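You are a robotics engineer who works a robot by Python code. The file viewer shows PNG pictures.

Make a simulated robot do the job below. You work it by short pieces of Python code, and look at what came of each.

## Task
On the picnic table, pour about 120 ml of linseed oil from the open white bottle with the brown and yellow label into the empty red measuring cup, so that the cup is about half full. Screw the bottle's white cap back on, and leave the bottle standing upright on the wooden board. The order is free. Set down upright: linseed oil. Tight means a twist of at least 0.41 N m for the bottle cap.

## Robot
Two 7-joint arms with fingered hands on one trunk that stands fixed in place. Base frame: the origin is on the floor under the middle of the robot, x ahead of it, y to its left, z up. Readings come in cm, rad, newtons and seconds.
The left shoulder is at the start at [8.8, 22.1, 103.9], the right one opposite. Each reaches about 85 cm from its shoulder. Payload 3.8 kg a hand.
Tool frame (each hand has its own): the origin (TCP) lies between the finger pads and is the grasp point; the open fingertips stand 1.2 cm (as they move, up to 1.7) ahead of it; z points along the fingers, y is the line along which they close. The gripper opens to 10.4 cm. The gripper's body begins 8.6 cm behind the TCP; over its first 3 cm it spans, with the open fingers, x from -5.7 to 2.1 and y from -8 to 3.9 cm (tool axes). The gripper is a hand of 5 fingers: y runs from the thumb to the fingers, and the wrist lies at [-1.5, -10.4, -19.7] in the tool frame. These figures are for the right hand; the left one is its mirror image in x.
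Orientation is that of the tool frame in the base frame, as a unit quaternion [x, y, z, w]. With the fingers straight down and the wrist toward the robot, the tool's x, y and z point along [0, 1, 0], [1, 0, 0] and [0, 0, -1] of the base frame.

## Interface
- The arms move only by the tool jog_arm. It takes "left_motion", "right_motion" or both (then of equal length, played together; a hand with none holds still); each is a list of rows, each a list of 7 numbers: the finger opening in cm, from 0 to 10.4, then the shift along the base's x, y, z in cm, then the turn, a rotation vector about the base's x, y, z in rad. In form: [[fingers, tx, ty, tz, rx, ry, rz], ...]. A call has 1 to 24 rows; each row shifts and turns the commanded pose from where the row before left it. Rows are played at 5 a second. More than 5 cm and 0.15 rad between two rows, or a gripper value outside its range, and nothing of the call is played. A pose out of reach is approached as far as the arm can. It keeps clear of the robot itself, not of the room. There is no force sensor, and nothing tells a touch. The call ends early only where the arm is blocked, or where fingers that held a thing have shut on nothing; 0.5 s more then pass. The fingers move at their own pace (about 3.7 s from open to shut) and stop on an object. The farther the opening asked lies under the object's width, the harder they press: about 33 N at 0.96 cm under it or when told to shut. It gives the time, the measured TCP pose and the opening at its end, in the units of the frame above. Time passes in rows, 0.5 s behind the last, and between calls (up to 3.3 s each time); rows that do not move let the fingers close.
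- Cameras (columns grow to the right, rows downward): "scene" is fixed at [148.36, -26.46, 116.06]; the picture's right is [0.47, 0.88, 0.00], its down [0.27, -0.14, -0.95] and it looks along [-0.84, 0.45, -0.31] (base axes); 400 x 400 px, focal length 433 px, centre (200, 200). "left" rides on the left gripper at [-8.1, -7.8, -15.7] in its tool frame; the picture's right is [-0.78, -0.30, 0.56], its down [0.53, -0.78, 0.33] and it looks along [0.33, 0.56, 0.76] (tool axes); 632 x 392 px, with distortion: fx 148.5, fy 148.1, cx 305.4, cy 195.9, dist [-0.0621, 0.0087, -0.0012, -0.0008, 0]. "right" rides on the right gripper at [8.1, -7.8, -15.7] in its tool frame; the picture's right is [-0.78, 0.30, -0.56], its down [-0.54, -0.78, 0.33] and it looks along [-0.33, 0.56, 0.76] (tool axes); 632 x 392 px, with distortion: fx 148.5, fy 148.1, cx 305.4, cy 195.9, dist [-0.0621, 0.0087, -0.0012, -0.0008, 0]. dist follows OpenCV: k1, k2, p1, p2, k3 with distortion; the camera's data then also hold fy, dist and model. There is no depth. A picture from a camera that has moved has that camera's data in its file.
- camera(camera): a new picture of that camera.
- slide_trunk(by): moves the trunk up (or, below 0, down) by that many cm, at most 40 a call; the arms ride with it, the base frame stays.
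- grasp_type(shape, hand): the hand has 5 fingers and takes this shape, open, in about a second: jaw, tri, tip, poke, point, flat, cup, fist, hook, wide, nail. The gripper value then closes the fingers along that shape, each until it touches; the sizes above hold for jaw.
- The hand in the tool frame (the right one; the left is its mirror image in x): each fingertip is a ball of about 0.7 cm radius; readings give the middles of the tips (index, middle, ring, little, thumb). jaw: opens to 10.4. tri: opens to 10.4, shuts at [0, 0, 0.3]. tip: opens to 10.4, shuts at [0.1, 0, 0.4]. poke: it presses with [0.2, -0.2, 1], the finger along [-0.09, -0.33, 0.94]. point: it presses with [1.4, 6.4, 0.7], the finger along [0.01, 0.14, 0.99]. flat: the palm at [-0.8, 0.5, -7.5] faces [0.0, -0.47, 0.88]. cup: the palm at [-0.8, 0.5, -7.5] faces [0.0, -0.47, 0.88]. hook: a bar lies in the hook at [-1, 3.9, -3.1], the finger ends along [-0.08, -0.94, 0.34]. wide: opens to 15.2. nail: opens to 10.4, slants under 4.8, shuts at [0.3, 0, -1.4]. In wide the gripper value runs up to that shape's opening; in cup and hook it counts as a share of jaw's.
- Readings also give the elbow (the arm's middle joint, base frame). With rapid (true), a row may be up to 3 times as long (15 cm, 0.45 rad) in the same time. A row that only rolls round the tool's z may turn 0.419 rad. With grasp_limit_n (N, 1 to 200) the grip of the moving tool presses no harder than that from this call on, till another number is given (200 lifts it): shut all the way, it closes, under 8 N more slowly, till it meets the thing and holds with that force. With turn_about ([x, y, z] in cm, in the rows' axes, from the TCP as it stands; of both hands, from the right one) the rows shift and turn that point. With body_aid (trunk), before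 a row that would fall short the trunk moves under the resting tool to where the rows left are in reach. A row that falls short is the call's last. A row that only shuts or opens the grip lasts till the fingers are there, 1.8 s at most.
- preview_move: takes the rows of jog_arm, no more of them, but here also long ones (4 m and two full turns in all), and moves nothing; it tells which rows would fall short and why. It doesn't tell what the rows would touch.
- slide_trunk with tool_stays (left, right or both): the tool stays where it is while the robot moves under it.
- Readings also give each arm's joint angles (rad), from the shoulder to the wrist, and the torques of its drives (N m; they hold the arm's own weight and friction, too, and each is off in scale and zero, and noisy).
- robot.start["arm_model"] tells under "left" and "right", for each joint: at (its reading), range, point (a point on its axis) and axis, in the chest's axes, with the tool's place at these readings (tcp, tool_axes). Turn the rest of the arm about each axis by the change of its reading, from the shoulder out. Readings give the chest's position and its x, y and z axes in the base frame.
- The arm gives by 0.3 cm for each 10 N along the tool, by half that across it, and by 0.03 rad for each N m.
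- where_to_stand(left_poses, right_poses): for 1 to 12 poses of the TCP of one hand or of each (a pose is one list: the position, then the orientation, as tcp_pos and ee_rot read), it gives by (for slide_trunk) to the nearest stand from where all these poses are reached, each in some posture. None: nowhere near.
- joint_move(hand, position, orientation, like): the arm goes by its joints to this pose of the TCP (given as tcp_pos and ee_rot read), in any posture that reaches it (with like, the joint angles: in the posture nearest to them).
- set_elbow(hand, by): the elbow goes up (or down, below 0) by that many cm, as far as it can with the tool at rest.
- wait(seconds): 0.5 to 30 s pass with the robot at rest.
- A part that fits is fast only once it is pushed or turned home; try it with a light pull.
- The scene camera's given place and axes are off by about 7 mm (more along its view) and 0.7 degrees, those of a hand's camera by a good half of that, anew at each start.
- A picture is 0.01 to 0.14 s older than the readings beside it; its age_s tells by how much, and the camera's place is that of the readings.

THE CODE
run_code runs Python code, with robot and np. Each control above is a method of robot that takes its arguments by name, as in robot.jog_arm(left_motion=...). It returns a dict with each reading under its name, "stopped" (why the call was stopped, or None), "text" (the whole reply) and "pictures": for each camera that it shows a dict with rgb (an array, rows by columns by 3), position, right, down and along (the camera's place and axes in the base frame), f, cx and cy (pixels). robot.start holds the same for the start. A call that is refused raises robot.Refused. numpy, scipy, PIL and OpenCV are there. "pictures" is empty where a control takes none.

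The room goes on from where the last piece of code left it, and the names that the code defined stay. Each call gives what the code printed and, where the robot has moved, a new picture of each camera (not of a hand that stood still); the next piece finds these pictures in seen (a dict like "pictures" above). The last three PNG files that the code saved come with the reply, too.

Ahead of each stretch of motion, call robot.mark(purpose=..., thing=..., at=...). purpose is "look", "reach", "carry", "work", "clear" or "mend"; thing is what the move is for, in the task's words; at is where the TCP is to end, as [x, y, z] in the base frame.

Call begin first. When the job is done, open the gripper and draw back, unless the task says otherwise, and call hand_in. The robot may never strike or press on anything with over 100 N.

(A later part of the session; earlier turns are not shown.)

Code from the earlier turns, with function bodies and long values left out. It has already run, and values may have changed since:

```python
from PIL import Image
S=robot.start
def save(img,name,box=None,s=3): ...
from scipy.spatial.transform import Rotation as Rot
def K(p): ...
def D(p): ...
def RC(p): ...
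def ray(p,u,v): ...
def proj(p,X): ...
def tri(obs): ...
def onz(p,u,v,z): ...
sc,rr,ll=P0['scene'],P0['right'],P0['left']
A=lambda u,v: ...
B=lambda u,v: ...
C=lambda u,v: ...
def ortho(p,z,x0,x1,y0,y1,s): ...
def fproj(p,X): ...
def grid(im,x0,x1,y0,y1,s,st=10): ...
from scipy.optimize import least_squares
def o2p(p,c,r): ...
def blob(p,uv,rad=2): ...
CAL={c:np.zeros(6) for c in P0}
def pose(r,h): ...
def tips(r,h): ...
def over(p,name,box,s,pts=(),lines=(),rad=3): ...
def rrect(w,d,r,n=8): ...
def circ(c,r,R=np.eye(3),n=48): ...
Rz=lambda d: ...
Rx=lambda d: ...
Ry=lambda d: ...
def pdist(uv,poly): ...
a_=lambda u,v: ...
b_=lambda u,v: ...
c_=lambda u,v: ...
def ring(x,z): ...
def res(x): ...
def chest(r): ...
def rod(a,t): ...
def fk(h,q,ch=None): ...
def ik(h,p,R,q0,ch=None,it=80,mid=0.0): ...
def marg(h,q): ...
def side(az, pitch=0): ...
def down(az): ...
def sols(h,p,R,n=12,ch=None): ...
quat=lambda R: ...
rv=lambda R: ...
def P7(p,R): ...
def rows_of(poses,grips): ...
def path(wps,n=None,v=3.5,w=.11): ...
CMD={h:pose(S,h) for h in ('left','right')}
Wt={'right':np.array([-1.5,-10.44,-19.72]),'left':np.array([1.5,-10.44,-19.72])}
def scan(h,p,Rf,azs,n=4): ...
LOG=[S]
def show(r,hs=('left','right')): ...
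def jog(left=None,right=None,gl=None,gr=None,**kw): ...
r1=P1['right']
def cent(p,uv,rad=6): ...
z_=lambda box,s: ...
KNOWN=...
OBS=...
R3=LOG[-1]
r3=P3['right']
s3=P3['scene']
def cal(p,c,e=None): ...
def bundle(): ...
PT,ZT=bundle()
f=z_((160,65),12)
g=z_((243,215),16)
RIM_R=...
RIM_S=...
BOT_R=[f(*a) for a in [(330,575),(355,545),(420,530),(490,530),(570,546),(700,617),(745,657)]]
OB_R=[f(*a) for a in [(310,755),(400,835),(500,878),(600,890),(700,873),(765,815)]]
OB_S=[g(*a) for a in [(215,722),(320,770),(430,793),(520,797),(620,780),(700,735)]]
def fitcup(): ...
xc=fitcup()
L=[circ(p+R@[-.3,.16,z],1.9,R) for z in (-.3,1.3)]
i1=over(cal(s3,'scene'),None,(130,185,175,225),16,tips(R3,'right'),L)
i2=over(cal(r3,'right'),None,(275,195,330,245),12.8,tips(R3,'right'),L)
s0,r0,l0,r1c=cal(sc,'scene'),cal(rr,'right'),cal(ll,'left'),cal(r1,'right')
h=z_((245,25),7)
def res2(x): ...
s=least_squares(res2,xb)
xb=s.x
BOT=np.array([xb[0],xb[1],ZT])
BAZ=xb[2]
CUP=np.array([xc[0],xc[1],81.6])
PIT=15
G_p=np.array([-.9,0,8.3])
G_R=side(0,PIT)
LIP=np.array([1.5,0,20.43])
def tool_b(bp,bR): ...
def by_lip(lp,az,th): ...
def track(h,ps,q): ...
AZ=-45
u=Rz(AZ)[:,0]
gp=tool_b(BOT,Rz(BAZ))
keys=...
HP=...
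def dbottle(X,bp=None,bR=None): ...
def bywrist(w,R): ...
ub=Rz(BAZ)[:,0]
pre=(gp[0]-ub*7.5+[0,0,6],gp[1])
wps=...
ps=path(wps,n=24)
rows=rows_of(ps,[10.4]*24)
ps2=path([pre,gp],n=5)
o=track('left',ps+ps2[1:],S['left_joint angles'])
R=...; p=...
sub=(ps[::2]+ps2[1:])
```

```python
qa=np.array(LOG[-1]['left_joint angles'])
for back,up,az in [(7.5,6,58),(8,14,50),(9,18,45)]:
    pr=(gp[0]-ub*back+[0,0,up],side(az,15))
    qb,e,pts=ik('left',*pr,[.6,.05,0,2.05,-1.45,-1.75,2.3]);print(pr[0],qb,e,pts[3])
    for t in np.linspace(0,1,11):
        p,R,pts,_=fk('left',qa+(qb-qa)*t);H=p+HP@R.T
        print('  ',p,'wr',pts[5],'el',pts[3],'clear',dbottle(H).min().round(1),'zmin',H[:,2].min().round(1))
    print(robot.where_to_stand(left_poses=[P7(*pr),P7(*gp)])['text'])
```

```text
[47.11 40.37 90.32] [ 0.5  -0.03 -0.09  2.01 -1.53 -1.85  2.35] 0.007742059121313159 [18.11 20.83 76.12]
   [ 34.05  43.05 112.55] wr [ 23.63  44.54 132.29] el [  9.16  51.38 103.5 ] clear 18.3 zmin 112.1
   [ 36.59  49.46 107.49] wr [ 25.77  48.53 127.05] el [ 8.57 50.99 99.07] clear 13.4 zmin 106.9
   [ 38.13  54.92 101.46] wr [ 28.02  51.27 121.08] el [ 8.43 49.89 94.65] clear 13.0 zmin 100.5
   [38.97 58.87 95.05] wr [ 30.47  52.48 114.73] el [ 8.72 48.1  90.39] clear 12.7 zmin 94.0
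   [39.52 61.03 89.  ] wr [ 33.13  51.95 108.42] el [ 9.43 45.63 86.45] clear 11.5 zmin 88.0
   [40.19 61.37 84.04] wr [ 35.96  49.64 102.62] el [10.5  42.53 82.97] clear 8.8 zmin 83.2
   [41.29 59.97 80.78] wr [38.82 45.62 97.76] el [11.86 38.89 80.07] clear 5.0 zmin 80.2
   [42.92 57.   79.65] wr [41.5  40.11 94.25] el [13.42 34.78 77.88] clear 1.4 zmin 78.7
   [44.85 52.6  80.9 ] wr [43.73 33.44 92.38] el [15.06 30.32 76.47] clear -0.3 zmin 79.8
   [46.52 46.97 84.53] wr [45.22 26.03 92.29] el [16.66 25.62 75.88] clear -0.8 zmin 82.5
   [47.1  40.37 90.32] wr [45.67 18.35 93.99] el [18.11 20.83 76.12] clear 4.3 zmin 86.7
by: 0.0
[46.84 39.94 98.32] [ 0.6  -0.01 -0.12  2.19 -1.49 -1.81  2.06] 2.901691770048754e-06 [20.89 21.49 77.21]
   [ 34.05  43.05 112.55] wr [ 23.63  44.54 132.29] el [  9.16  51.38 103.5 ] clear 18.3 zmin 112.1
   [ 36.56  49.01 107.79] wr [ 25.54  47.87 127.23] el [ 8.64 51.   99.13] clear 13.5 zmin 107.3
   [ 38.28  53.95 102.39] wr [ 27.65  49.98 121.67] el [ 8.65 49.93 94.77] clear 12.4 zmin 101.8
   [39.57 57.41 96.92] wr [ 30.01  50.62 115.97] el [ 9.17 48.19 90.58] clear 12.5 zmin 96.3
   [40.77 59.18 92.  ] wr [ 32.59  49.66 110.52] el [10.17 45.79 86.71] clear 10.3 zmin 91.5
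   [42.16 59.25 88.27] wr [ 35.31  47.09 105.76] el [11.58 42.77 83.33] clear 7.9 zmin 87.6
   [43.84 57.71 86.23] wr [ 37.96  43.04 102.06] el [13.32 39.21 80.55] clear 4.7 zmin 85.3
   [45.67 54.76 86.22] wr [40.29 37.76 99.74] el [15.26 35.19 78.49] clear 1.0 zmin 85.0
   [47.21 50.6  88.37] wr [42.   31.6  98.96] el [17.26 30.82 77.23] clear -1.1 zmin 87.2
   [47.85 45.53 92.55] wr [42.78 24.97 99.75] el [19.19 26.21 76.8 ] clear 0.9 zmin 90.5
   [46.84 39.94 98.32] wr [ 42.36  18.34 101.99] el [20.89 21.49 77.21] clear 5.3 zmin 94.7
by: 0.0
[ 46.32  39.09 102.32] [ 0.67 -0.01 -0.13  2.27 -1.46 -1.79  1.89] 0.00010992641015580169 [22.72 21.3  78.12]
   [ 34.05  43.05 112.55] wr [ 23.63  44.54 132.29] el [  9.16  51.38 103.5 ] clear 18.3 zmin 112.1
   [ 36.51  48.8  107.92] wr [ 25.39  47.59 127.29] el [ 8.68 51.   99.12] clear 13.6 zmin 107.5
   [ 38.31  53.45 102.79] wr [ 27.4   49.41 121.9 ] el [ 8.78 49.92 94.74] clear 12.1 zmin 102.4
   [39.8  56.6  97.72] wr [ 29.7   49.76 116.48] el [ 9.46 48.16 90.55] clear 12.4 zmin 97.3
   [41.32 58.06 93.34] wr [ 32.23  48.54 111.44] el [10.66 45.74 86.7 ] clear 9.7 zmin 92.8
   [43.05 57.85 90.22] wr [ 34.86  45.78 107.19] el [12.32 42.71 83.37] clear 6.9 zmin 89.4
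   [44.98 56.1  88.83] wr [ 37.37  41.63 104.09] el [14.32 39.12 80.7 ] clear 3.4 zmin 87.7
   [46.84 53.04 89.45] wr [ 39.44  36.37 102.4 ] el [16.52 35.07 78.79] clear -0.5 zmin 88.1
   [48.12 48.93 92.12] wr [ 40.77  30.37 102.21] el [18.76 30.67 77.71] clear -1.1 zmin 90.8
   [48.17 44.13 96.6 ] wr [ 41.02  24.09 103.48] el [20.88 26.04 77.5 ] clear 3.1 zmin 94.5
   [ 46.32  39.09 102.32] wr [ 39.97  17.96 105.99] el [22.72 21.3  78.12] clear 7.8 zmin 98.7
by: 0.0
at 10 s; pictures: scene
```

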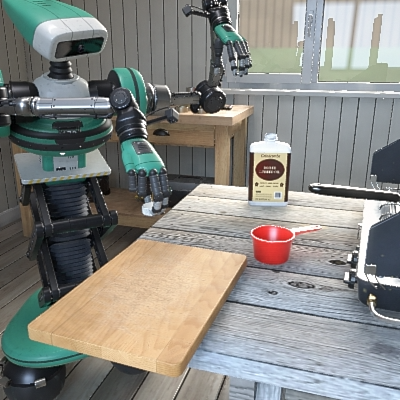

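```python
def pv(h,ps,g=10.4):
    t=robot.preview_move(**{h+'_motion':rows_of([CMD[h]]+list(ps[1:]),[g]*(len(ps)-1))})['text'];return t.split('\n')[0]
for mids in ([bywrist([30,42,114],side(-65,25)),bywrist([33,32,103],side(-20,10)),bywrist([39,21,98],side(25,12))],
             [bywrist([30,42,114],side(-65,10)),bywrist([31,28,101],side(-25,0)),bywrist([38,19,96],side(25,8))]):
    ps=path([CMD['left']]+mids+[pre],n=22)+[gp];print(pv('left',ps),min(dbottle(p+HP@R.T).min() for p,R in ps))
best=[]
for x,y,z in [(47,38,108),(47,32,106),(47,30,110),(46,34,112),(46,28,104)]:
  for az in (0,20,40):
   for pit in (15,30):
    pr=(np.array([x,y,z],float),side(az,pit))
    qb,e,pts=ik('left',*pr,[.7,.15,-.1,2.2,-1.2,-1.4,1.8])
    if e>.05: continue
    cl=[];zs=[];dv=[]
    for t in np.linspace(0,1,21):
        p,R,_,_=fk('left',qa+(qb-qa)*t);cl.append(dbottle(p+HP@R.T).min());zs.append(p[2]);dv.append(np.linalg.norm(p-(CMD['left'][0]*(1-t)+pr[0]*t)))
    print((x,y,z),az,pit,qb,'clear %.1f zmin %.1f dev %.1f'%(min(cl),min(zs),max(dv)),pts[3])
```

```text
every row is in reach -1.1
left hand would fall short: row 12, 13, 14, 15, 16, 17, 18, 19, 20, 21, 22, 23 (row 12: joint 4 at its end (1 is at the shoulder); short by 3.6 cm and 0.209 rad; another posture of the arm reaches the last pose; with body_aid the robot looks for a place from which the rows are in reach) 0.20756640949645044
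(47, 38, 108) 20 30 [ 0.99 -0.07  0.02  2.4  -1.1  -1.91  1.22] clear 0.9 zmin 95.0 dev 20.4 [30.1  20.01 83.91]
(47, 38, 108) 40 15 [ 0.85 -0.05 -0.14  2.28 -1.44 -1.78  1.7 ] clear -1.1 zmin 91.8 dev 24.5 [27.01 20.14 81.04]
(47, 38, 108) 40 30 [ 1.04 -0.09 -0.07  2.18 -1.45 -1.95  1.44] clear -1.1 zmin 92.0 dev 24.6 [30.91 19.1  84.94]
(47, 32, 106) 20 15 [ 0.68 -0.1  -0.25  2.51 -1.24 -1.72  1.63] clear -1.0 zmin 89.7 dev 23.9 [22.66 18.51 78.32]
(47, 32, 106) 20 30 [ 0.9  -0.16 -0.18  2.41 -1.27 -1.94  1.33] clear 0.0 zmin 90.5 dev 23.7 [27.81 16.96 82.21]
(47, 32, 106) 40 15 [ 0.79 -0.12 -0.31  2.24 -1.59 -1.85  1.79] clear -1.1 zmin 87.3 dev 28.0 [25.41 17.52 80.2 ]
(47, 32, 106) 40 30 [ 0.97 -0.19 -0.23  2.17 -1.59 -2.01  1.53] clear -1.1 zmin 87.7 dev 27.8 [29.11 15.95 83.7 ]
(47, 30, 110) 0 30 [ 1.07 -0.2  -0.06  2.5  -0.98 -2.01  1.03] clear 0.1 zmin 94.2 dev 21.8 [31.11 16.17 85.87]
(47, 30, 110) 20 15 [ 0.86 -0.14 -0.3   2.45 -1.31 -1.8   1.53] clear -0.6 zmin 90.9 dev 25.5 [26.87 17.1  81.38]
(47, 30, 110) 20 30 [ 1.06 -0.19 -0.22  2.33 -1.35 -2.    1.25] clear 0.0 zmin 91.4 dev 25.6 [30.95 15.78 85.81]
(47, 30, 110) 40 15 [ 0.94 -0.16 -0.34  2.18 -1.64 -1.9   1.69] clear -1.1 zmin 88.4 dev 29.7 [28.67 16.47 83.12]
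(47, 30, 110) 40 30 [ 1.1  -0.27 -0.23  2.09 -1.68 -2.01  1.45] clear -1.1 zmin 88.0 dev 30.2 [31.19 13.64 87.01]
(46, 34, 112) 0 30 [ 1.19 -0.19  0.1   2.49 -0.93 -2.    0.88] clear 4.1 zmin 97.4 dev 20.0 [33.28 16.75 88.76]
(46, 34, 112) 20 15 [ 0.94 -0.1  -0.16  2.48 -1.2  -1.8   1.41] clear 0.0 zmin 94.6 dev 22.8 [28.86 18.64 82.84]
(46, 34, 112) 20 30 [ 1.15 -0.13 -0.1   2.35 -1.27 -2.01  1.14] clear 1.0 zmin 95.0 dev 23.3 [32.79 17.94 87.64]
(46, 34, 112) 40 15 [ 1.   -0.1  -0.25  2.24 -1.56 -1.87  1.6 ] clear -1.1 zmin 92.0 dev 27.1 [30.   18.36 84.04]
(46, 34, 112) 40 30 [ 1.17 -0.17 -0.16  2.13 -1.6  -2.01  1.35] clear -1.0 zmin 91.9 dev 27.6 [32.96 16.65 88.28]
(46, 28, 104) 20 15 [ 0.59 -0.12 -0.42  2.51 -1.38 -1.75  1.72] clear -1.1 zmin 86.1 dev 26.3 [20.13 17.45 77.26]
(46, 28, 104) 20 30 [ 0.8  -0.2  -0.34  2.43 -1.39 -1.96  1.41] clear -1.1 zmin 87.1 dev 25.8 [25.33 15.34 80.66]
(46, 28, 104) 40 15 [ 0.72 -0.17 -0.43  2.23 -1.69 -1.9   1.85] clear -1.1 zmin 84.0 dev 30.2 [23.45 15.96 79.26]
(46, 28, 104) 40 30 [ 0.87 -0.29 -0.33  2.17 -1.7  -2.01  1.59] clear -1.1 zmin 83.9 dev 30.1 [26.52 12.91 82.43]
at 10 s; pictures: scene
```

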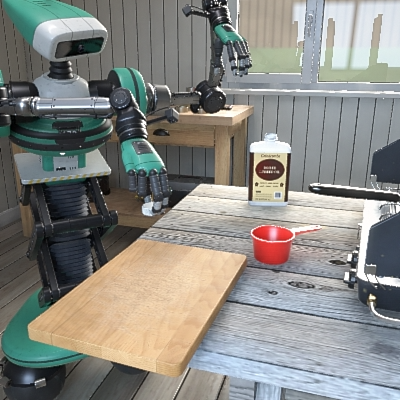

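```python
V=lambda *a:np.array(a,float)
pre=(gp[0]-ub*7.8+[0,0,4],gp[1])
cands=[[(V(46,33,109),side(-62,32)),(V(53,34,106),side(-20,15)),(V(52,35,101),side(22,15)),(V(47.5,38,94),side(48,15))],
[(V(46,31,107),side(-65,25)),(V(54,32,102),side(-20,12)),(V(53,34,97),side(22,15)),(V(48,37.5,92),side(48,15))],
[(V(47,31,106),side(-65,25)),(V(55,32,99),side(-20,12)),(V(53,34,94),side(22,15)),(V(48,37,91),side(48,15))]]
PS=[]
for mids in cands:
    ps=path([CMD['left']]+mids+[pre],n=22);PS.append(ps);print(pv('left',ps+[gp]),np.array([dbottle(p+HP@R.T).min() for p,R in ps]))
    print(np.array([np.linalg.norm(p+HP@R.T-r3['position'],axis=1).min() for p,R in ps]).round(0), sum(np.linalg.norm(r_[4:]) for r_ in rows_of(ps,[1]*22)))
```

```text
left hand would fall short: row 13, 14, 15, 16, 17, 18, 19, 20, 21, 22, 23 (row 13: joint 4 at its end (1 is at the shoulder); short by 0.8 cm and 0.157 rad; another posture of the arm reaches the last pose; with body_aid the robot looks for a place from which the rows are in reach) [18.14 17.89 17.35 16.62 15.91 15.33 14.4  13.19 11.83 10.79  9.78  8.84  7.93  7.14  6.75  6.1   5.47  4.32  3.65  3.64  3.97  4.32  4.47]
[38. 37. 35. 33. 31. 29. 27. 26. 25. 25. 22. 20. 19. 18. 18. 17. 17. 18. 20. 20. 19. 19. 19.] 3.2661096443096973
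left hand would fall short: row 12, 13, 14, 15, 16, 17, 18, 19, 20, 21, 22, 23 (row 12: joint 4 at its end (1 is at the shoulder); short by 1.4 cm and 0.14 rad; another posture of the arm reaches the last pose; with body_aid the robot looks for a place from which the rows are in reach) [18.14 17.9  17.31 16.58 15.91 15.25 14.2  13.02 11.18  9.7   8.32  7.08  5.78  4.77  4.6   3.86  3.24  2.44  2.48  3.03  3.76  4.2   4.47]
[38. 37. 35. 33. 30. 28. 26. 24. 23. 23. 21. 19. 17. 16. 16. 16. 16. 18. 19. 19. 19. 19. 19.] 3.372218705960775
every row is in reach [18.14 17.87 17.24 16.43 15.66 14.84 13.58 12.24 10.14  8.46  6.81  5.09  3.69  2.85  3.07  3.25  2.69  2.07  2.34  3.38  4.    4.26  4.47]
[38. 37. 35. 33. 30. 27. 25. 23. 22. 22. 20. 18. 16. 16. 16. 17. 17. 19. 19. 19. 18. 19. 19.] 3.372218705960775
at 10 s; pictures: scene
```

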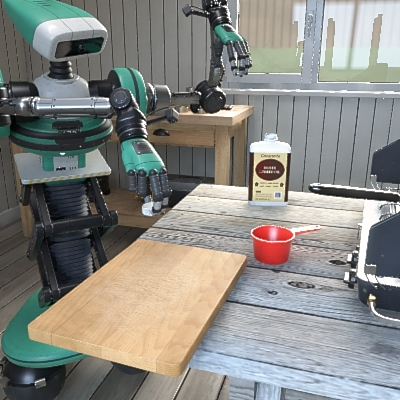

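```python
cands=[[(V(49,31,107),side(-63,27)),(V(58,30.5,100),side(-20,14)),(V(55,31.5,94),side(22,15)),(V(48.5,35,90.5),side(48,15))],
[(V(50,33,109),side(-60,32)),(V(59,32,103),side(-18,17)),(V(56,32,96),side(22,15)),(V(48.5,35,91),side(48,15))],
[(V(50,32,108),side(-62,28)),(V(59,31,102),side(-20,14)),(V(56,32,96),side(22,15)),(V(48.5,35,91),side(48,15))]]
PS=[]
for mids in cands:
    ps=path([CMD['left']]+mids+[pre],n=30);PS.append(ps);print(pv('left',ps[:19]+ps[20::2]),'|',pv('left',ps[::2]+[gp]),np.array([dbottle(p+HP@R.T).min() for p,R in ps]).round(1))
    print(np.array([np.linalg.norm(p+np.vstack([HP,Wt['left']])@R.T-r3['position'],axis=1).min() for p,R in ps]).min(), max(np.linalg.norm(r_[4:]) for r_ in rows_of(ps,[1]*30)),min(np.linalg.norm(p+R@Wt['left']-[8.7,22,103.9]) for p,R in ps))
```

```text
left hand would fall short: row 19, 20, 21, 22, 23, 24 (row 19: joint 1, 7 at its end (1 is at the shoulder); short by 2.1 cm and 0.227 rad; another posture of the arm reaches the last pose; with body_aid the robot looks for a place from which the rows are in reach) | left hand would fall short: row 10, 11, 12, 13, 14, 15, 16 (row 10: joint 1, 7 at its end (1 is at the shoulder); short by 2.1 cm and 0.227 rad; another posture of the arm reaches the last pose; with body_aid the robot looks for a place from which the rows are in reach) [18.1 18.  17.7 17.2 16.6 16.  15.5 14.9 14.  13.  12.  10.5  9.4  8.5  7.7  7.3  6.6  6.   5.4  5.2  5.4  5.8  5.5  5.   4.2  4.3  4.9  5.   4.5
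  4.4  4.5]
12.926759574027802 0.13003142953430508 27.966299395342187
left hand would fall short: row 19, 20, 21, 22, 23, 24 (row 19: joint 1, 7 at its end (1 is at the shoulder); short by 0.8 cm and 0.07 rad; another posture of the arm reaches the last pose; with body_aid the robot looks for a place from which the rows are in reach) | left hand would fall short: row 10, 11, 12, 13, 14, 15, 16 (row 10: joint 1, 7 at its end (1 is at the shoulder); short by 0.8 cm and 0.07 rad; another posture of the arm reaches the last pose; with body_aid the robot looks for a place from which the rows are in reach) [18.1 18.  17.7 17.2 16.7 16.1 15.6 15.  14.3 13.3 12.3 11.5 10.7  9.8  9.   8.3  7.8  7.3  6.5  5.6  5.2  5.4  5.2  4.8  4.1  4.1  4.9  5.   4.5
  4.4  4.5]
13.352783406015455 0.12647108932207868 29.480888746282265
left hand would fall short: row 19, 20, 21, 22, 23, 24 (row 19: joint 1, 7 at its end (1 is at the shoulder); short by 1.3 cm and 0.14 rad; another posture of the arm reaches the last pose; with body_aid the robot looks for a place from which the rows are in reach) | left hand would fall short: row 10, 11, 12, 13, 14, 15, 16 (row 10: joint 1, 7 at its end (1 is at the shoulder); short by 1.3 cm and 0.14 rad; another posture of the arm reaches the last pose; with body_aid the robot looks for a place from which the rows are in reach) [18.1 18.  17.6 17.1 16.5 15.9 15.4 14.8 13.9 12.9 12.  10.8  9.9  9.1  8.5  8.1  7.9  7.2  6.4  5.8  5.5  5.7  5.4  4.8  4.   3.9  4.8  5.   4.6
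  4.4  4.5]
12.648665778712932 0.1294680132294307 29.01634540279923
at 10 s; pictures: scene
```

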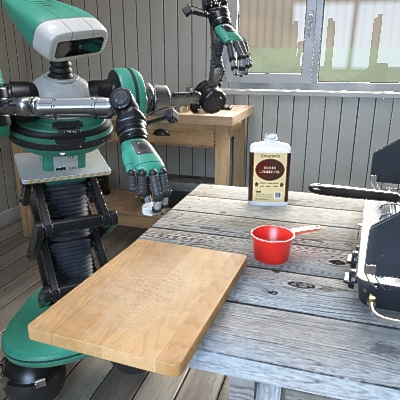

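```python
for x,y,z in [(54,28,104),(55,26,100),(52,24,104),(54,29,108)]:
  for az in (-45,-30,-15):
    pr=(V(x,y,z),side(az,15))
    qb,e,pts=ik('left',*pr,[.3,.6,0,2.2,-.1,-1.1,1.6])
    if e>.05: print('no',x,y,z,az);continue
    cl=[];zs=[];dv=[]
    for t in np.linspace(0,1,21):
        p,R,_,_=fk('left',qa+(qb-qa)*t);cl.append(dbottle(p+HP@R.T).min());zs.append(p[2]);dv.append(np.linalg.norm(p-(CMD['left'][0]*(1-t)+pr[0]*t)))
    print((x,y,z),az,qb,'clear %.1f zmin %.1f dev %.1f'%(min(cl),min(zs),max(dv)),pts[3])
```

```text
(54, 28, 104) -45 [ 0.36  0.67  0.41  2.43  0.75 -1.18  1.62] clear 3.2 zmin 101.2 dev 8.7 [13.3  41.08 82.04]
no 54 28 104 -30
no 54 28 104 -15
(55, 26, 100) -45 [ 0.28  0.61  0.32  2.44  0.62 -1.07  1.64] clear 0.3 zmin 97.4 dev 10.3 [11.54 39.64 80.58]
no 55 26 100 -30
no 55 26 100 -15
no 52 24 104 -45
no 52 24 104 -30
no 52 24 104 -15
(54, 29, 108) -45 [ 0.52  0.72  0.42  2.38  0.82 -1.29  1.63] clear 6.3 zmin 104.3 dev 8.1 [16.44 42.11 83.93]
(54, 29, 108) -30 [ 0.63  0.6   0.24  2.49  0.39 -1.51  1.79] clear 3.9 zmin 101.8 dev 11.2 [19.54 39.17 82.67]
(54, 29, 108) -15 [ 0.75  0.47 -0.01  2.51 -0.07 -1.73  1.85] clear 1.1 zmin 98.7 dev 14.9 [23.29 35.35 82.19]
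at 10 s; pictures: none, as the robot has not moved
```

```python
TC=V(23,40.6);e1=V(1,1)/2**.5;e2=V(1,-1)/2**.5
def dtable(X):
    X=np.atleast_2d(X);a=np.stack([-(X[:,:2]-TC)@e1,-(X[:,:2]-TC)@e2,X[:,2]-76],1);return np.linalg.norm(np.maximum(a,0),axis=1)
def armcl(pts): return dtable(pts[3])[0],dtable(np.linspace(pts[3],pts[5],12)).min()
def trk(h,ps,q,mid):
    out=[]
    for p,R in ps:
        q,e,pts=ik(h,p,R,q,mid=mid,it=120);out.append((q,e,pts))
    return out
MID=(V(56,28.5,110),side(-35,15))
qm,e,pts=ik('left',*MID,[.65,.5,.25,2.3,.4,-1.4,1.6]);print(qm,e,pts[3])
print([round(float(dbottle((lambda f:f[0]+HP@f[1].T)(fk('left',qa+(qm-qa)*t))).min()),1) for t in np.linspace(0,1,11)],[round(float(armcl(fk('left',qa+(qm-qa)*t)[2])[0]),1) for t in np.linspace(0,1,11)])
psB=path([MID,(V(56,31,101),side(5,15)),(V(50.5,34,92),side(40,15)),pre],n=15)
for mid in (0,.02):
  for (p,R),(q,e,pts) in list(zip(psB+[gp,gp],trk('left',psB+[gp,gp],qm,mid)))[1::2]: print(p,q,round(e,2),'elb',pts[3],np.round(armcl(pts),1),'clear',dbottle(p+HP@R.T).min().round(1))
```

```text
[ 0.77  0.51  0.23  2.38  0.45 -1.53  1.65] 0.007353770765681351 [23.14 36.98 83.17]
[18.3, 15.4, 12.7, 10.2, 7.8, 5.8, 4.6, 4.7, 5.8, 8.8, 13.3] [32.6, 30.3, 27.8, 25.0, 22.0, 18.9, 15.7, 12.6, 9.9, 8.0, 7.6]
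[ 56.    28.62 109.52] [ 0.75  0.51  0.21  2.4   0.39 -1.53  1.68] 0.0 elb [22.85 36.87 82.9 ] [7.4 7.4] clear 12.8
[ 56.    29.28 106.98] [ 0.69  0.5   0.07  2.45  0.08 -1.57  1.83] 0.0 elb [21.69 36.31 81.78] [7. 7.] clear 10.8
[ 56.   30.2 103.7] [ 0.66  0.49 -0.12  2.44 -0.31 -1.67  2.  ] 0.0 elb [21.17 35.39 80.92] [7. 7.] clear 8.2
[ 55.92  31.21 100.25] [ 0.67  0.45 -0.3   2.34 -0.63 -1.79  2.14] 0.0 elb [21.48 34.   80.34] [7.2 7.2] clear 6.2
[54.01 32.18 96.41] [ 0.65  0.41 -0.42  2.25 -0.9  -1.94  2.26] 0.0 elb [21.19 32.56 79.51] [7.8 7.8] clear 4.2
[51.05 33.59 92.69] [ 0.57  0.27 -0.41  2.14 -1.18 -2.    2.31] 0.0 elb [19.56 28.82 77.49] [10.9 10.8] clear 3.8
[48.37 37.24 89.64] [ 0.51  0.16 -0.28  2.03 -1.36 -2.01  2.38] 0.0 elb [18.1  25.86 76.36] [13.9 11.8] clear 3.7
[46.95 40.11 88.32] [ 0.49  0.14 -0.19  1.98 -1.4  -2.01  2.43] 0.0 elb [17.71 25.43 76.17] [14.5 10.8] clear 4.5
[51.04 46.75 84.32] [ 0.53  0.19 -0.07  1.76 -1.24 -1.86  2.59] 0.0 elb [18.85 27.48 76.9 ] [12.2  6.7] clear 2.7
[ 56.    28.62 109.52] [ 0.75  0.54  0.2   2.4   0.41 -1.52  1.7 ] 0.0 elb [22.53 37.55 83.17] [7.6 7.6] clear 12.8
[ 56.    29.28 106.98] [ 0.69  0.52  0.07  2.45  0.09 -1.57  1.85] 0.0 elb [21.54 36.8  82.02] [7.1 7.1] clear 10.8
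[ 56.   30.2 103.7] [ 0.65  0.43 -0.11  2.44 -0.34 -1.65  1.95] 0.0 elb [21.25 34.04 80.24] [7.2 7.2] clear 8.2
[ 55.92  31.21 100.25] [ 0.62  0.28 -0.23  2.34 -0.75 -1.68  2.01] 0.0 elb [20.87 29.38 78.22] [9.7 9.7] clear 6.2
[54.01 32.18 96.41] [ 0.54  0.1  -0.27  2.25 -1.12 -1.69  2.1 ] 0.0 elb [18.98 24.27 76.5 ] [14.4 13.7] clear 4.2
[51.05 33.59 92.69] [ 0.46 -0.04 -0.25  2.14 -1.4  -1.72  2.23] 0.0 elb [16.98 20.27 75.8 ] [18.6 15.7] clear 3.8
[48.37 37.24 89.64] [ 0.45 -0.11 -0.14  2.03 -1.55 -1.76  2.35] 0.0 elb [16.61 18.47 75.86] [20.2 14.1] clear 3.7
[46.95 40.11 88.32] [ 0.46 -0.13 -0.04  1.98 -1.6  -1.76  2.41] 0.0 elb [16.86 18.05 75.99] [20.3 12.5] clear 4.5
[51.04 46.75 84.32] [ 0.54 -0.07  0.12  1.76 -1.47 -1.63  2.54] 0.0 elb [19.16 20.49 76.52] [16.9  7.6] clear 2.7
at 10 s; pictures: none, as the robot has not moved
```

```python
out=[]
for x in (55,58):
 for y in (22,26,30):
  for z in (110,114,118):
   for az in (-50,-35):
    for q2 in (.15,.45):
     M=(V(x,y,z),side(az,15))
     q,e,pts=ik('left',*M,[.9,q2,.25,2.3,.35,-1.4,1.4])
     if e>.05 or marg('left',q)<.12: continue
     F_=[fk('left',qa+(q-qa)*t) for t in np.linspace(0,1,13)]
     cb=min(dbottle(f[0]+HP@f[1].T).min() for f in F_);ce=min(armcl(f[2])[0] for f in F_)
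     ps=path([M,(V(57,30,102),side(5,15)),(V(50.5,33.5,92.5),side(40,15)),pre],n=10);o=trk('left',ps,q,0)
     ce2=min(armcl(a[2])[0] for a in o);cr=min(np.linalg.norm(p+np.vstack([HP,Wt['left']])@R.T-r3['position'],axis=1).min() for p,R in ps)
     out.append((min(cb+3,ce,ce2,cr-3),x,y,z,az,q,round(cb,1),round(ce,1),round(ce2,1),round(cr,1),round(max(a[1] for a in o),2),round(max(a[0][3] for a in o),2)))
out.sort(key=lambda a:-a[0])
for o in out[:14]: print(*o[1:])
```

```text
58 30 114 -35 [ 1.02  0.28  0.26  2.24  0.33 -1.67  1.4 ] 4.9 8.3 7.9 11.5 0.01 2.38
55 26 114 -50 [ 1.02  0.27  0.33  2.27  0.62 -1.73  1.33] 5.0 8.2 7.9 11.2 0.01 2.42
58 30 118 -35 [ 1.18  0.31  0.22  2.17  0.33 -1.74  1.42] 6.7 10.2 7.8 11.5 0.01 2.38
58 26 118 -35 [ 1.19  0.26  0.12  2.21  0.24 -1.77  1.48] 4.9 9.7 7.8 11.1 0.01 2.38
58 30 114 -50 [ 1.05  0.33  0.38  2.11  0.68 -1.65  1.25] 6.3 8.9 7.8 11.5 0.01 2.39
58 26 114 -50 [ 1.04  0.27  0.29  2.18  0.59 -1.65  1.31] 4.7 8.4 8.0 11.0 0.01 2.39
58 26 118 -50 [ 1.19  0.29  0.25  2.11  0.58 -1.72  1.34] 6.5 10.2 7.7 11.2 0.01 2.39
55 22 118 -50 [ 1.18  0.24  0.19  2.24  0.52 -1.81  1.43] 5.3 9.5 7.7 10.9 0.01 2.41
55 30 114 -35 [ 1.    0.29  0.3   2.34  0.36 -1.74  1.41] 5.3 8.1 7.7 11.6 0.01 2.41
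55 30 118 -35 [ 1.16  0.32  0.25  2.26  0.36 -1.82  1.43] 7.2 10.2 7.7 11.6 0.01 2.4
58 22 118 -50 [ 1.19  0.24  0.16  2.15  0.49 -1.73  1.4 ] 5.0 9.7 7.8 10.7 0.01 2.39
55 26 118 -35 [ 1.18  0.27  0.14  2.3   0.27 -1.85  1.49] 5.3 9.8 7.7 11.2 0.01 2.4
55 30 114 -50 [ 1.02  0.33  0.43  2.21  0.71 -1.72  1.27] 6.7 8.7 7.7 11.5 0.01 2.41
55 26 118 -50 [ 1.18  0.3   0.29  2.2   0.61 -1.8   1.36] 6.8 10.1 7.6 11.3 0.01 2.41
at 10 s; pictures: none, as the robot has not moved
```

```python
MID=(V(55,30,111),side(-45,15))
qm,e,pts=ik('left',*MID,[.75,.5,.35,2.3,.6,-1.5,1.5]);print(qm,e,pts[3])
cl=min(dbottle((lambda f:f[0]+HP@f[1].T)(fk('left',qa+(qm-qa)*t))).min() for t in np.linspace(0,1,21));print(cl)
assert cl>5.5 and e<.05
robot.mark(purpose='reach',thing='linseed oil bottle',at=list(map(float,gp[0])))
r=robot.joint_move(hand='left',position=list(map(float,MID[0])),orientation=quat(MID[1]),like=list(map(float,qm)));LOG.append(r);CMD['left']=MID;show(r,['left'])
psB=path([MID,(V(57,30.5,102),side(0,15)),(V(50.5,33.5,92.5),side(40,15)),pre],n=17)
print(pv('left',psB+[gp]),np.array([dbottle(p+HP@R.T).min() for p,R in psB]).round(1),max(np.linalg.norm(r_[4:]) for r_ in rows_of(psB,[1]*17)))
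```

```text
[ 0.79  0.5   0.39  2.3   0.74 -1.52  1.45] 0.0006269520806171889 [23.42 37.09 83.44]
6.320681659035415
t 13.8 stopped None chest [4.88, 0.04, 104.92]
left [ 54.91  30.03 111.03] err [-0.09  0.03  0.03] [ 0.13 -0.18 -0.07] grip 10.38 
  q [1.002, 1.995, -0.487, 2.304, 0.935, -0.41, 2.501] 
  tq [5.59, 7.28, 7.07, -3.27, -0.34, 0.44, -0.06] elbow [3.67, 49.32, 113.79]
every row is in reach [13.1 12.8 12.2 11.3 10.4  9.6  8.5  7.7  7.2  6.4  5.5  4.7  4.2  4.4  4.5  3.9  4.1  4.5] 0.12400067413679797
at 14 s; pictures: scene, left
```

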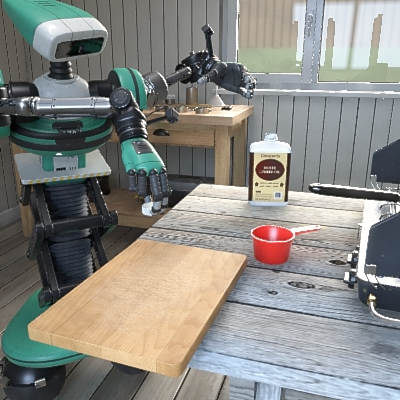

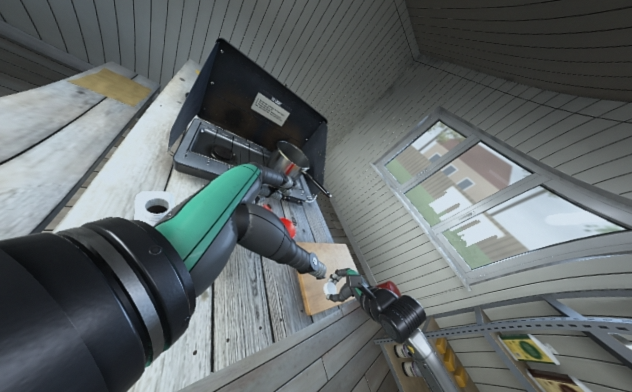

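```python
P4=dict(seen);R4=LOG[-1];l4=P4['left'];print(R4['text'][:900])
save(l4,'a.png',(120,175,200,235),12)
q=np.array(R4['left_joint angles'])
for mid in (0,.02):
  for (p,R),(q_,e,pts) in list(zip(psB+[gp,gp],trk('left',psB+[gp,gp],q,mid)))[1::2]: print(p,q_,round(e,2),'elb',pts[3],np.round(armcl(pts),1))
seq=psB[::2]+[pre]+keys[1:]
print(robot.preview_move(left_motion=rows_of(psB+[gp],[10.4]*18))['text'])
print(len(seq),pv('left',seq))
```

```text
time: 13.8
left_tcp_pos: [54.91, 30.03, 111.03]
left_ee_rot: [0.305, 0.732, -0.232, 0.563]
left_grip_width: 10.38
left_shape: jaw
left_fingertips: [[-0.54, 5.76, 0.27], [1.06, 5.83, 0.28], [2.77, 5.98, -0.05], [4.29, 5.65, -1.96], [0.03, -5.98, 0.15]]
left_joint angles: [1.002, 1.995, -0.487, 2.304, 0.935, -0.41, 2.501]
left_joint torques: [5.59, 7.28, 7.07, -3.27, -0.34, 0.44, -0.06]
left_elbow: [3.67, 49.32, 113.79]
right_tcp_pos: [68.97, 4.95, 87.11]
right_ee_rot: [0.706, 0.709, 0.001, 0.001]
right_grip_width: 3.28
right_shape: tri
right_fingertips: [[0.88, 2.34, 0.45], [-0.91, 2.43, 0.38], [-2.55, -0.46, -6.59], [-3.77, -0.57, -7.08], [-0.03, -2.29, 0.29]]
right_joint angles: [1.913, 0.11, -1.581, 1.1, -2.068, 1.255, -2.073]
right_joint torques: [17.04, 0.91, 6.21, -0.58, -0.59, -0.38, 0.02]
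right_elbow: [38.23, -22.48, 105.77]
trunk travel left (down, up): [-13.1, 32.5]
chest positi
[ 55.27  30.   110.62] [ 1.01  1.95 -0.49  2.32  0.88 -0.49  2.55] 0.0 elb [  4.17  49.63 112.8 ] [42.3 37.7]
[ 56.25  30.05 108.65] [ 0.99  1.77 -0.45  2.39  0.65 -0.85  2.7 ] 0.0 elb [  7.73  50.91 109.1 ] [37.9 34.7]
[ 56.87  30.19 105.84] [ 0.92  1.39 -0.4   2.43  0.37 -1.38  2.65] 0.0 elb [ 14.77  50.53 100.34] [27.5 27. ]
[ 57.    30.42 102.86] [ 1.01  1.09 -0.59  2.4   0.05 -1.76  2.62] 0.0 elb [20.45 47.24 94.5 ] [19.6 19.6]
[56.29 30.84 99.67] [ 0.94  0.82 -0.63  2.31 -0.33 -2.01  2.53] 0.0 elb [23.59 42.23 88.67] [12.7 12.7]
[53.72 31.78 96.24] [ 0.69  0.43 -0.47  2.23 -0.9  -2.    2.29] 0.0 elb [21.95 33.1  80.16] [7.3 7.3]
[50.75 33.32 92.81] [ 0.57  0.24 -0.4   2.13 -1.23 -2.01  2.3 ] 0.0 elb [19.73 27.75 77.31] [11.5 11.3]
[48.22 37.27 89.74] [ 0.51  0.15 -0.28  2.03 -1.38 -2.01  2.38] 0.0 elb [18.18 25.56 76.34] [14.  11.8]
[46.95 40.11 88.32] [ 0.49  0.14 -0.19  1.98 -1.4  -2.01  2.43] 0.0 elb [17.71 25.42 76.17] [14.5 10.8]
[51.04 46.75 84.32] [ 0.53  0.19 -0.07  1.76 -1.24 -1.86  2.59] 0.0 elb [18.85 27.47 76.9 ] [12.2  6.7]
[ 55.27  30.   110.62] [ 1.13  1.89 -0.57  2.32  0.92 -0.54  2.46] 0.0 elb [  4.66  50.29 110.74] [40.5 36.8]
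[ 56.25  30.05 108.65] [ 1.2   1.71 -0.64  2.39  0.65 -0.89  2.63] 0.0 elb [  8.24  51.2  107.2 ] [36.1 33.7]
[ 56.87  30.19 105.84] [ 1.14  1.45 -0.64  2.43  0.39 -1.36  2.71] 0.0 elb [ 14.33  50.79 102.21] [29.4 28.5]
[ 57.    30.42 102.86] [ 1.07  1.13 -0.66  2.4   0.08 -1.76  2.67] 0.0 elb [20.36 47.69 95.67] [20.8 20.8]
[56.29 30.84 99.67] [ 0.87  0.75 -0.56  2.31 -0.41 -1.98  2.45] 0.0 elb [23.33 40.85 86.77] [10.8 10.8]
[53.72 31.78 96.24] [ 0.63  0.32 -0.4   2.23 -1.   -1.91  2.22] 0.0 elb [21.  30.1 78.5] [9.2 9.2]
[50.75 33.32 92.81] [ 0.51  0.06 -0.31  2.13 -1.36 -1.84  2.25] 0.0 elb [18.15 22.86 76.12] [16.  14.4]
[48.22 37.27 89.74] [ 0.46 -0.08 -0.16  2.03 -1.54 -1.8   2.35] 0.0 elb [16.91 19.38 75.85] [19.3 13.9]
[46.95 40.11 88.32] [ 0.46 -0.12 -0.05  1.98 -1.59 -1.77  2.41] 0.0 elb [16.88 18.34 75.95] [20.1 12.5]
[51.04 46.75 84.32] [ 0.54 -0.06  0.12  1.76 -1.47 -1.63  2.54] 0.0 elb [19.15 20.6  76.51] [16.9  7.6]
every row is in reach
left fingertips at the last pose, as now bent (base frame): [[46.3, 50.2, 84.8], [46.1, 49.9, 83.2], [45.5, 49.3, 81.6], [44.6, 47.2, 80.7], [56.2, 43.8, 84.3]]
19 every row is in reach
at 14 s; pictures: scene, a.png
```

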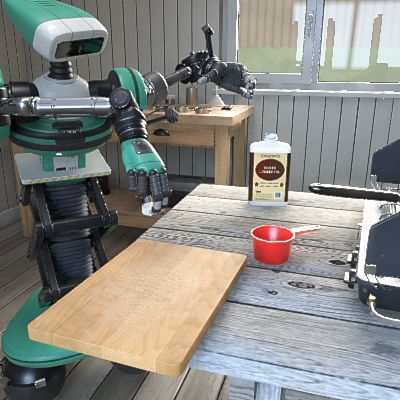

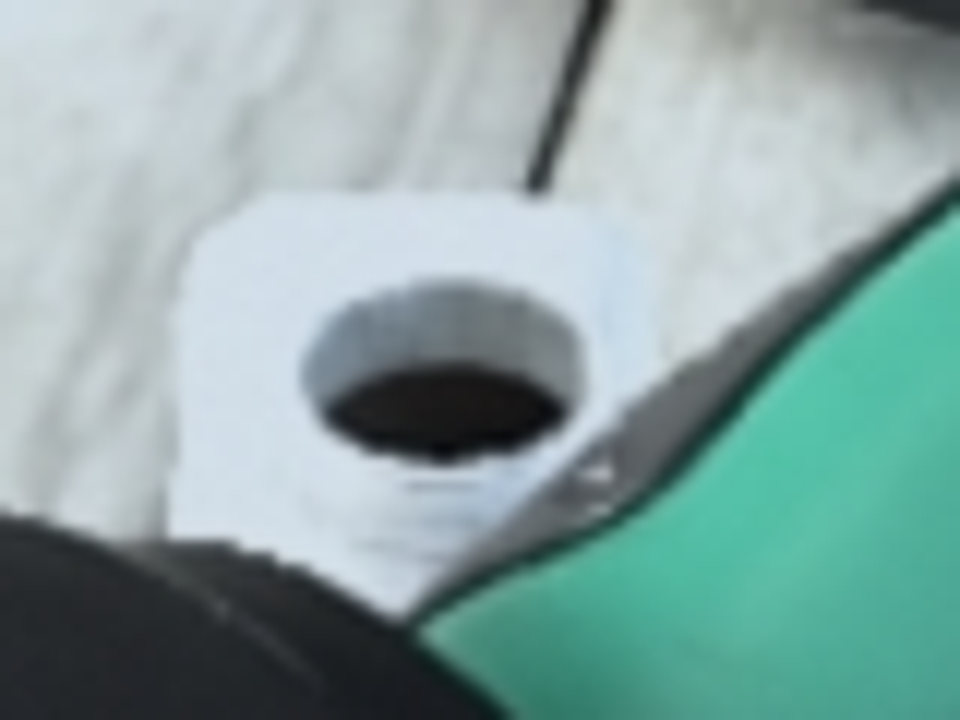

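```python
r=jog(left=psB);show(r,['left'])
```

```text
t 17.5 stopped None chest [4.88, 0.04, 104.94]
left [47.03 40.16 88.37] err [0.08 0.05 0.05] [ 0.03  0.1  -0.04] grip 10.38 
  q [0.487, 0.141, -0.197, 1.988, -1.398, -2.011, 2.426] 
  tq [10.1, 2.05, 0.64, 5.72, -0.88, 0.51, -0.05] elbow [17.76, 25.62, 75.99]
at 18 s; pictures: scene, left
```

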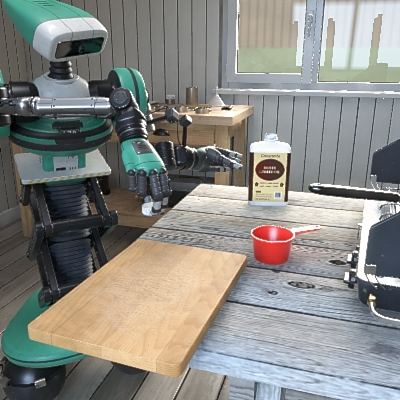

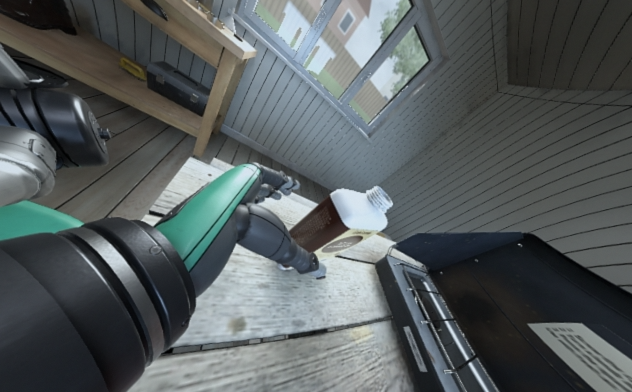

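```python
P5=dict(seen);R5=LOG[-1];l5=P5['left']
def blines(bp,bR):
    q=rrect(11.36,5.6,1.15);L=[np.c_[q,np.full(len(q),z)] for z in (1.78,15.74)]+[circ([0,0,20.43],1.62)]
    return [bp+a@bR.T for a in L]
_=over(cal(l5,'left'),'a.png',(240,160,420,300),6,tips(R5,'left'),blines(BOT,Rz(BAZ)))
_=over(cal(P5['scene'],'scene'),'b.png',(130,100,310,230),6,tips(R5,'left'),blines(BOT,Rz(BAZ)))
print(fproj(cal(l4,'left'),PT['Mouth']),z_((120,175),12)(444,371))
```

```text
[[158.23 206.78]] [156.5  205.42]
at 18 s; pictures: a.png, b.png
```

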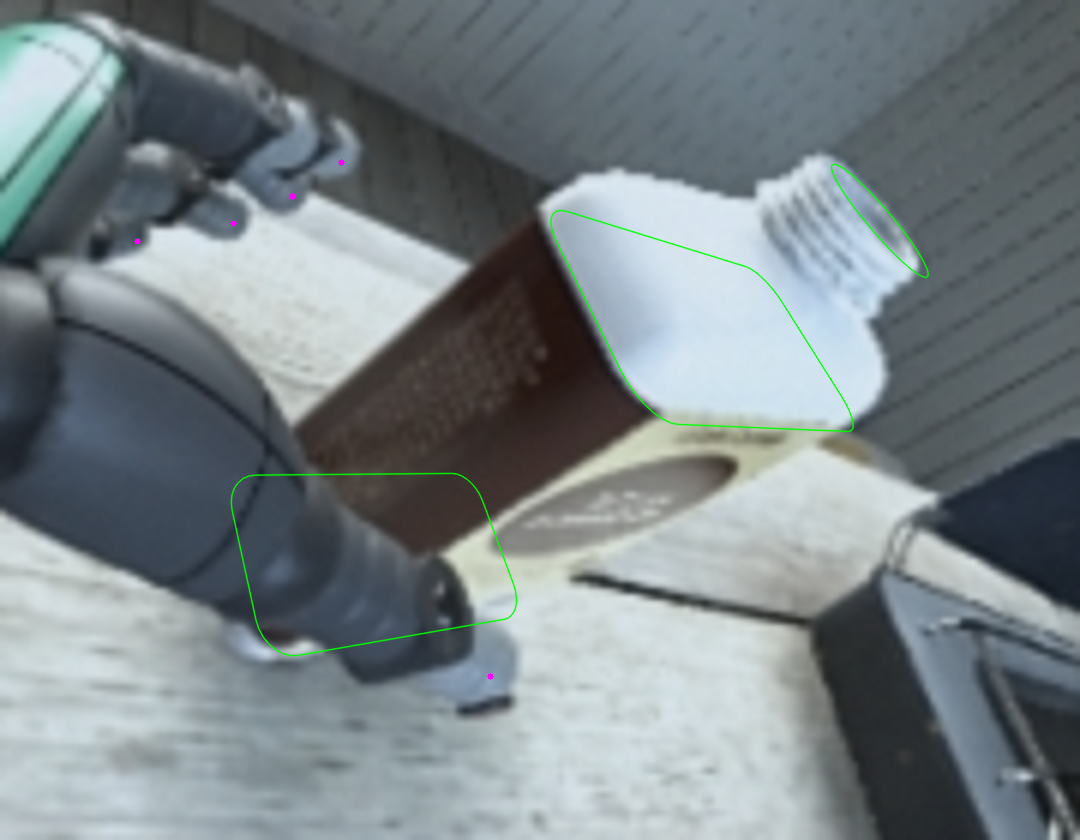

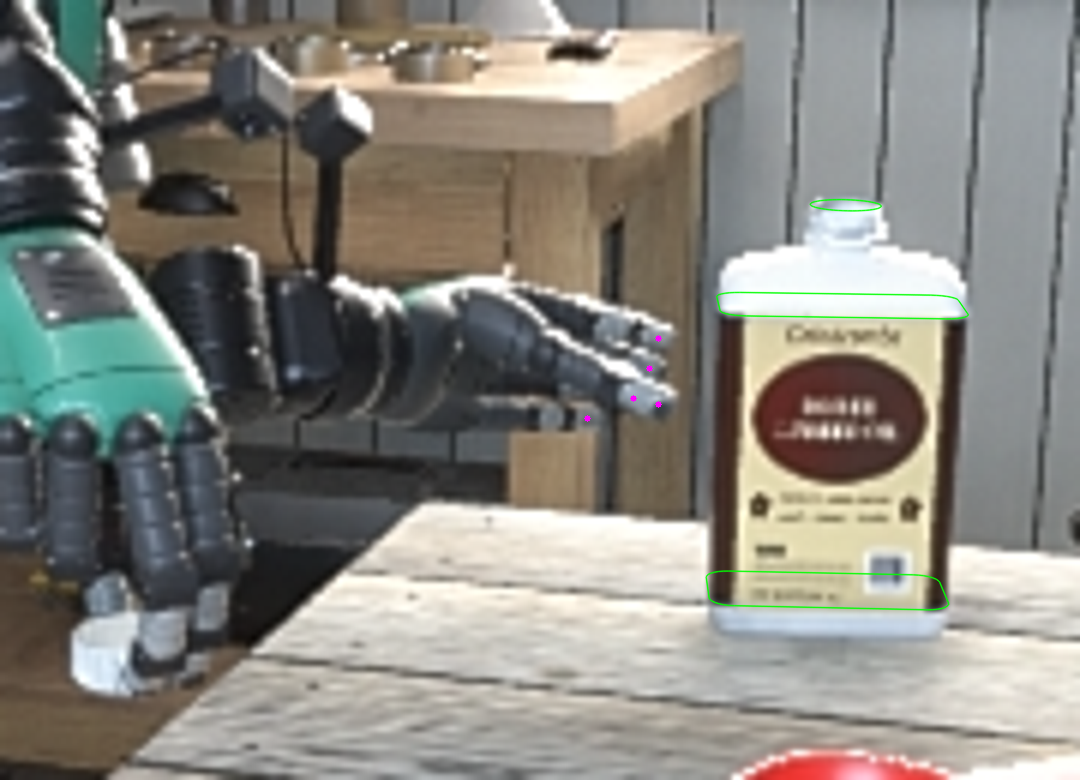

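```python
f=z_((240,160),6);T=tips(R5,'left')
OBS+=[('Mouth','left',l4,z_((120,175),12)(444,371),.4),('Mouth','left',l5,f(872,211),.5)]
KNOWN+=[(T[0],'left',l5,f(335,152),.8),(T[1],'left',l5,f(285,186),.8),(T[2],'left',l5,f(223,215),.8),(T[4],'left',l5,f(482,672),1.)]
PT,ZT=bundle();print(PT['Mouth'])
G_p=np.array([-.9,0,8.5]);BOT=np.array([(xb[0]+PT['Mouth'][0])/2,(xb[1]+PT['Mouth'][1])/2,ZT]);gp=tool_b(BOT,Rz(BAZ))
ps=path([CMD['left'],(gp[0]-ub*3+[0,0,.8],gp[1]),gp],n=7)
r=jog(left=ps,gl=[10.4,10.4,10,9.4,8.8,8.2,7.6]);show(r,['left']);TQ0=r
r=jog(left=[gp]*3,gl=[4.2,4.2]);show(r,['left']);print(r['left_fingertips'])
```

```text
scene [0.08 0.24 0.27] [-0.05  0.17 -0.09] [ 0.06 -0.02  0.02] sd [0.25 0.23 0.34]
right [ 0.16  0.16 -0.55] [ 0.22 -0.25  0.26] [ 0.61 -0.9   0.31] sd [0.06 0.06 0.09]
left [0.55 0.4  0.53] [ 0.05  0.06 -0.15] [ 0.12 -0.15 -0.02] sd [0.09 0.09 0.11]
table 76.00330740173052 0.07065830762756876 rms 0.6559455608293517
out n1 right [3.17 0.68]
[51.46 47.48 96.42]
t 19.4 stopped None chest [4.89, 0.03, 104.94]
left [51.03 46.71 84.46] err [ 0.01 -0.03 -0.04] [ 0.06  0.19 -0.17] grip 7.1 
  q [0.525, 0.185, -0.059, 1.775, -1.255, -1.847, 2.58] 
  tq [11.69, 3.06, 1.02, 5.8, -0.94, 0.53, 0.03] elbow [18.76, 27.31, 76.76]
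t 21.1 stopped None chest [4.89, 0.04, 104.94]
left [51.06 46.72 84.51] err [ 0.04 -0.02  0.01] [ 0.22  0.18 -0.36] grip 4.43 
  q [0.527, 0.187, -0.059, 1.777, -1.253, -1.847, 2.576] 
  tq [10.98, 3.14, 1.17, 6.41, -0.93, 0.39, 0.07] elbow [18.75, 27.42, 76.96]
[[-0.59, 3.05, 0.37], [1.14, 3.05, 0.46], [2.78, 3.16, -0.08], [4.24, 3.91, -1.25], [0.0, -3.45, 0.24]]
at 21 s; pictures: scene, left
```

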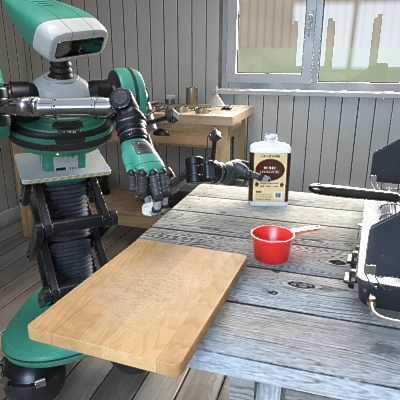

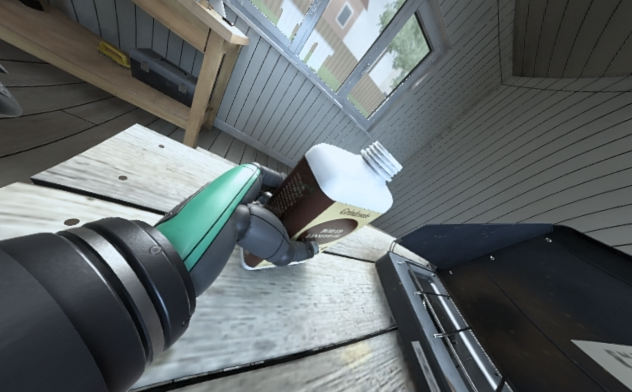

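```python
P6=dict(seen);R6=LOG[-1];l6=P6['left']
_=over(cal(l6,'left'),'a.png',(230,125,420,285),6,tips(R6,'left'),blines(BOT,Rz(BAZ)))
_=over(cal(P6['scene'],'scene'),'b.png',(170,115,310,230),7,tips(R6,'left'),blines(BOT,Rz(BAZ)))
print(TQ0['left_fingertips']);print(R6['text'][:1000])
```

```text
[[-0.61, 4.34, 0.37], [1.08, 4.52, 0.49], [2.71, 4.63, -0.03], [4.26, 4.41, -1.32], [0.11, -4.16, 0.29]]
time: 21.1
left_tcp_pos: [51.06, 46.72, 84.51]
left_ee_rot: [-0.383, 0.694, 0.297, 0.532]
left_grip_width: 4.43
left_shape: jaw
left_fingertips: [[-0.59, 3.05, 0.37], [1.14, 3.05, 0.46], [2.78, 3.16, -0.08], [4.24, 3.91, -1.25], [0.0, -3.45, 0.24]]
left_joint angles: [0.527, 0.187, -0.059, 1.777, -1.253, -1.847, 2.576]
left_joint torques: [10.98, 3.14, 1.17, 6.41, -0.93, 0.39, 0.07]
left_elbow: [18.75, 27.42, 76.96]
right_tcp_pos: [68.98, 4.97, 87.08]
right_ee_rot: [0.704, 0.71, 0.0, 0.001]
right_grip_width: 3.28
right_shape: tri
right_fingertips: [[0.88, 2.34, 0.45], [-0.91, 2.43, 0.38], [-2.55, -0.46, -6.59], [-3.77, -0.57, -7.08], [-0.03, -2.29, 0.29]]
right_joint angles: [1.913, 0.108, -1.581, 1.098, -2.07, 1.253, -2.073]
right_joint torques: [17.51, 0.94, 6.36, -0.37, -0.54, -0.36, 0.03]
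right_elbow: [38.23, -22.48, 105.77]
left joints allow a turn about the tool's z of: [6.283, -1.047]
trunk travel left (down, up): [-13.1, 32.5]
chest position: [4.89, 0.04, 104.94]
chest axes: [[
at 21 s; pictures: a.png, b.png
```

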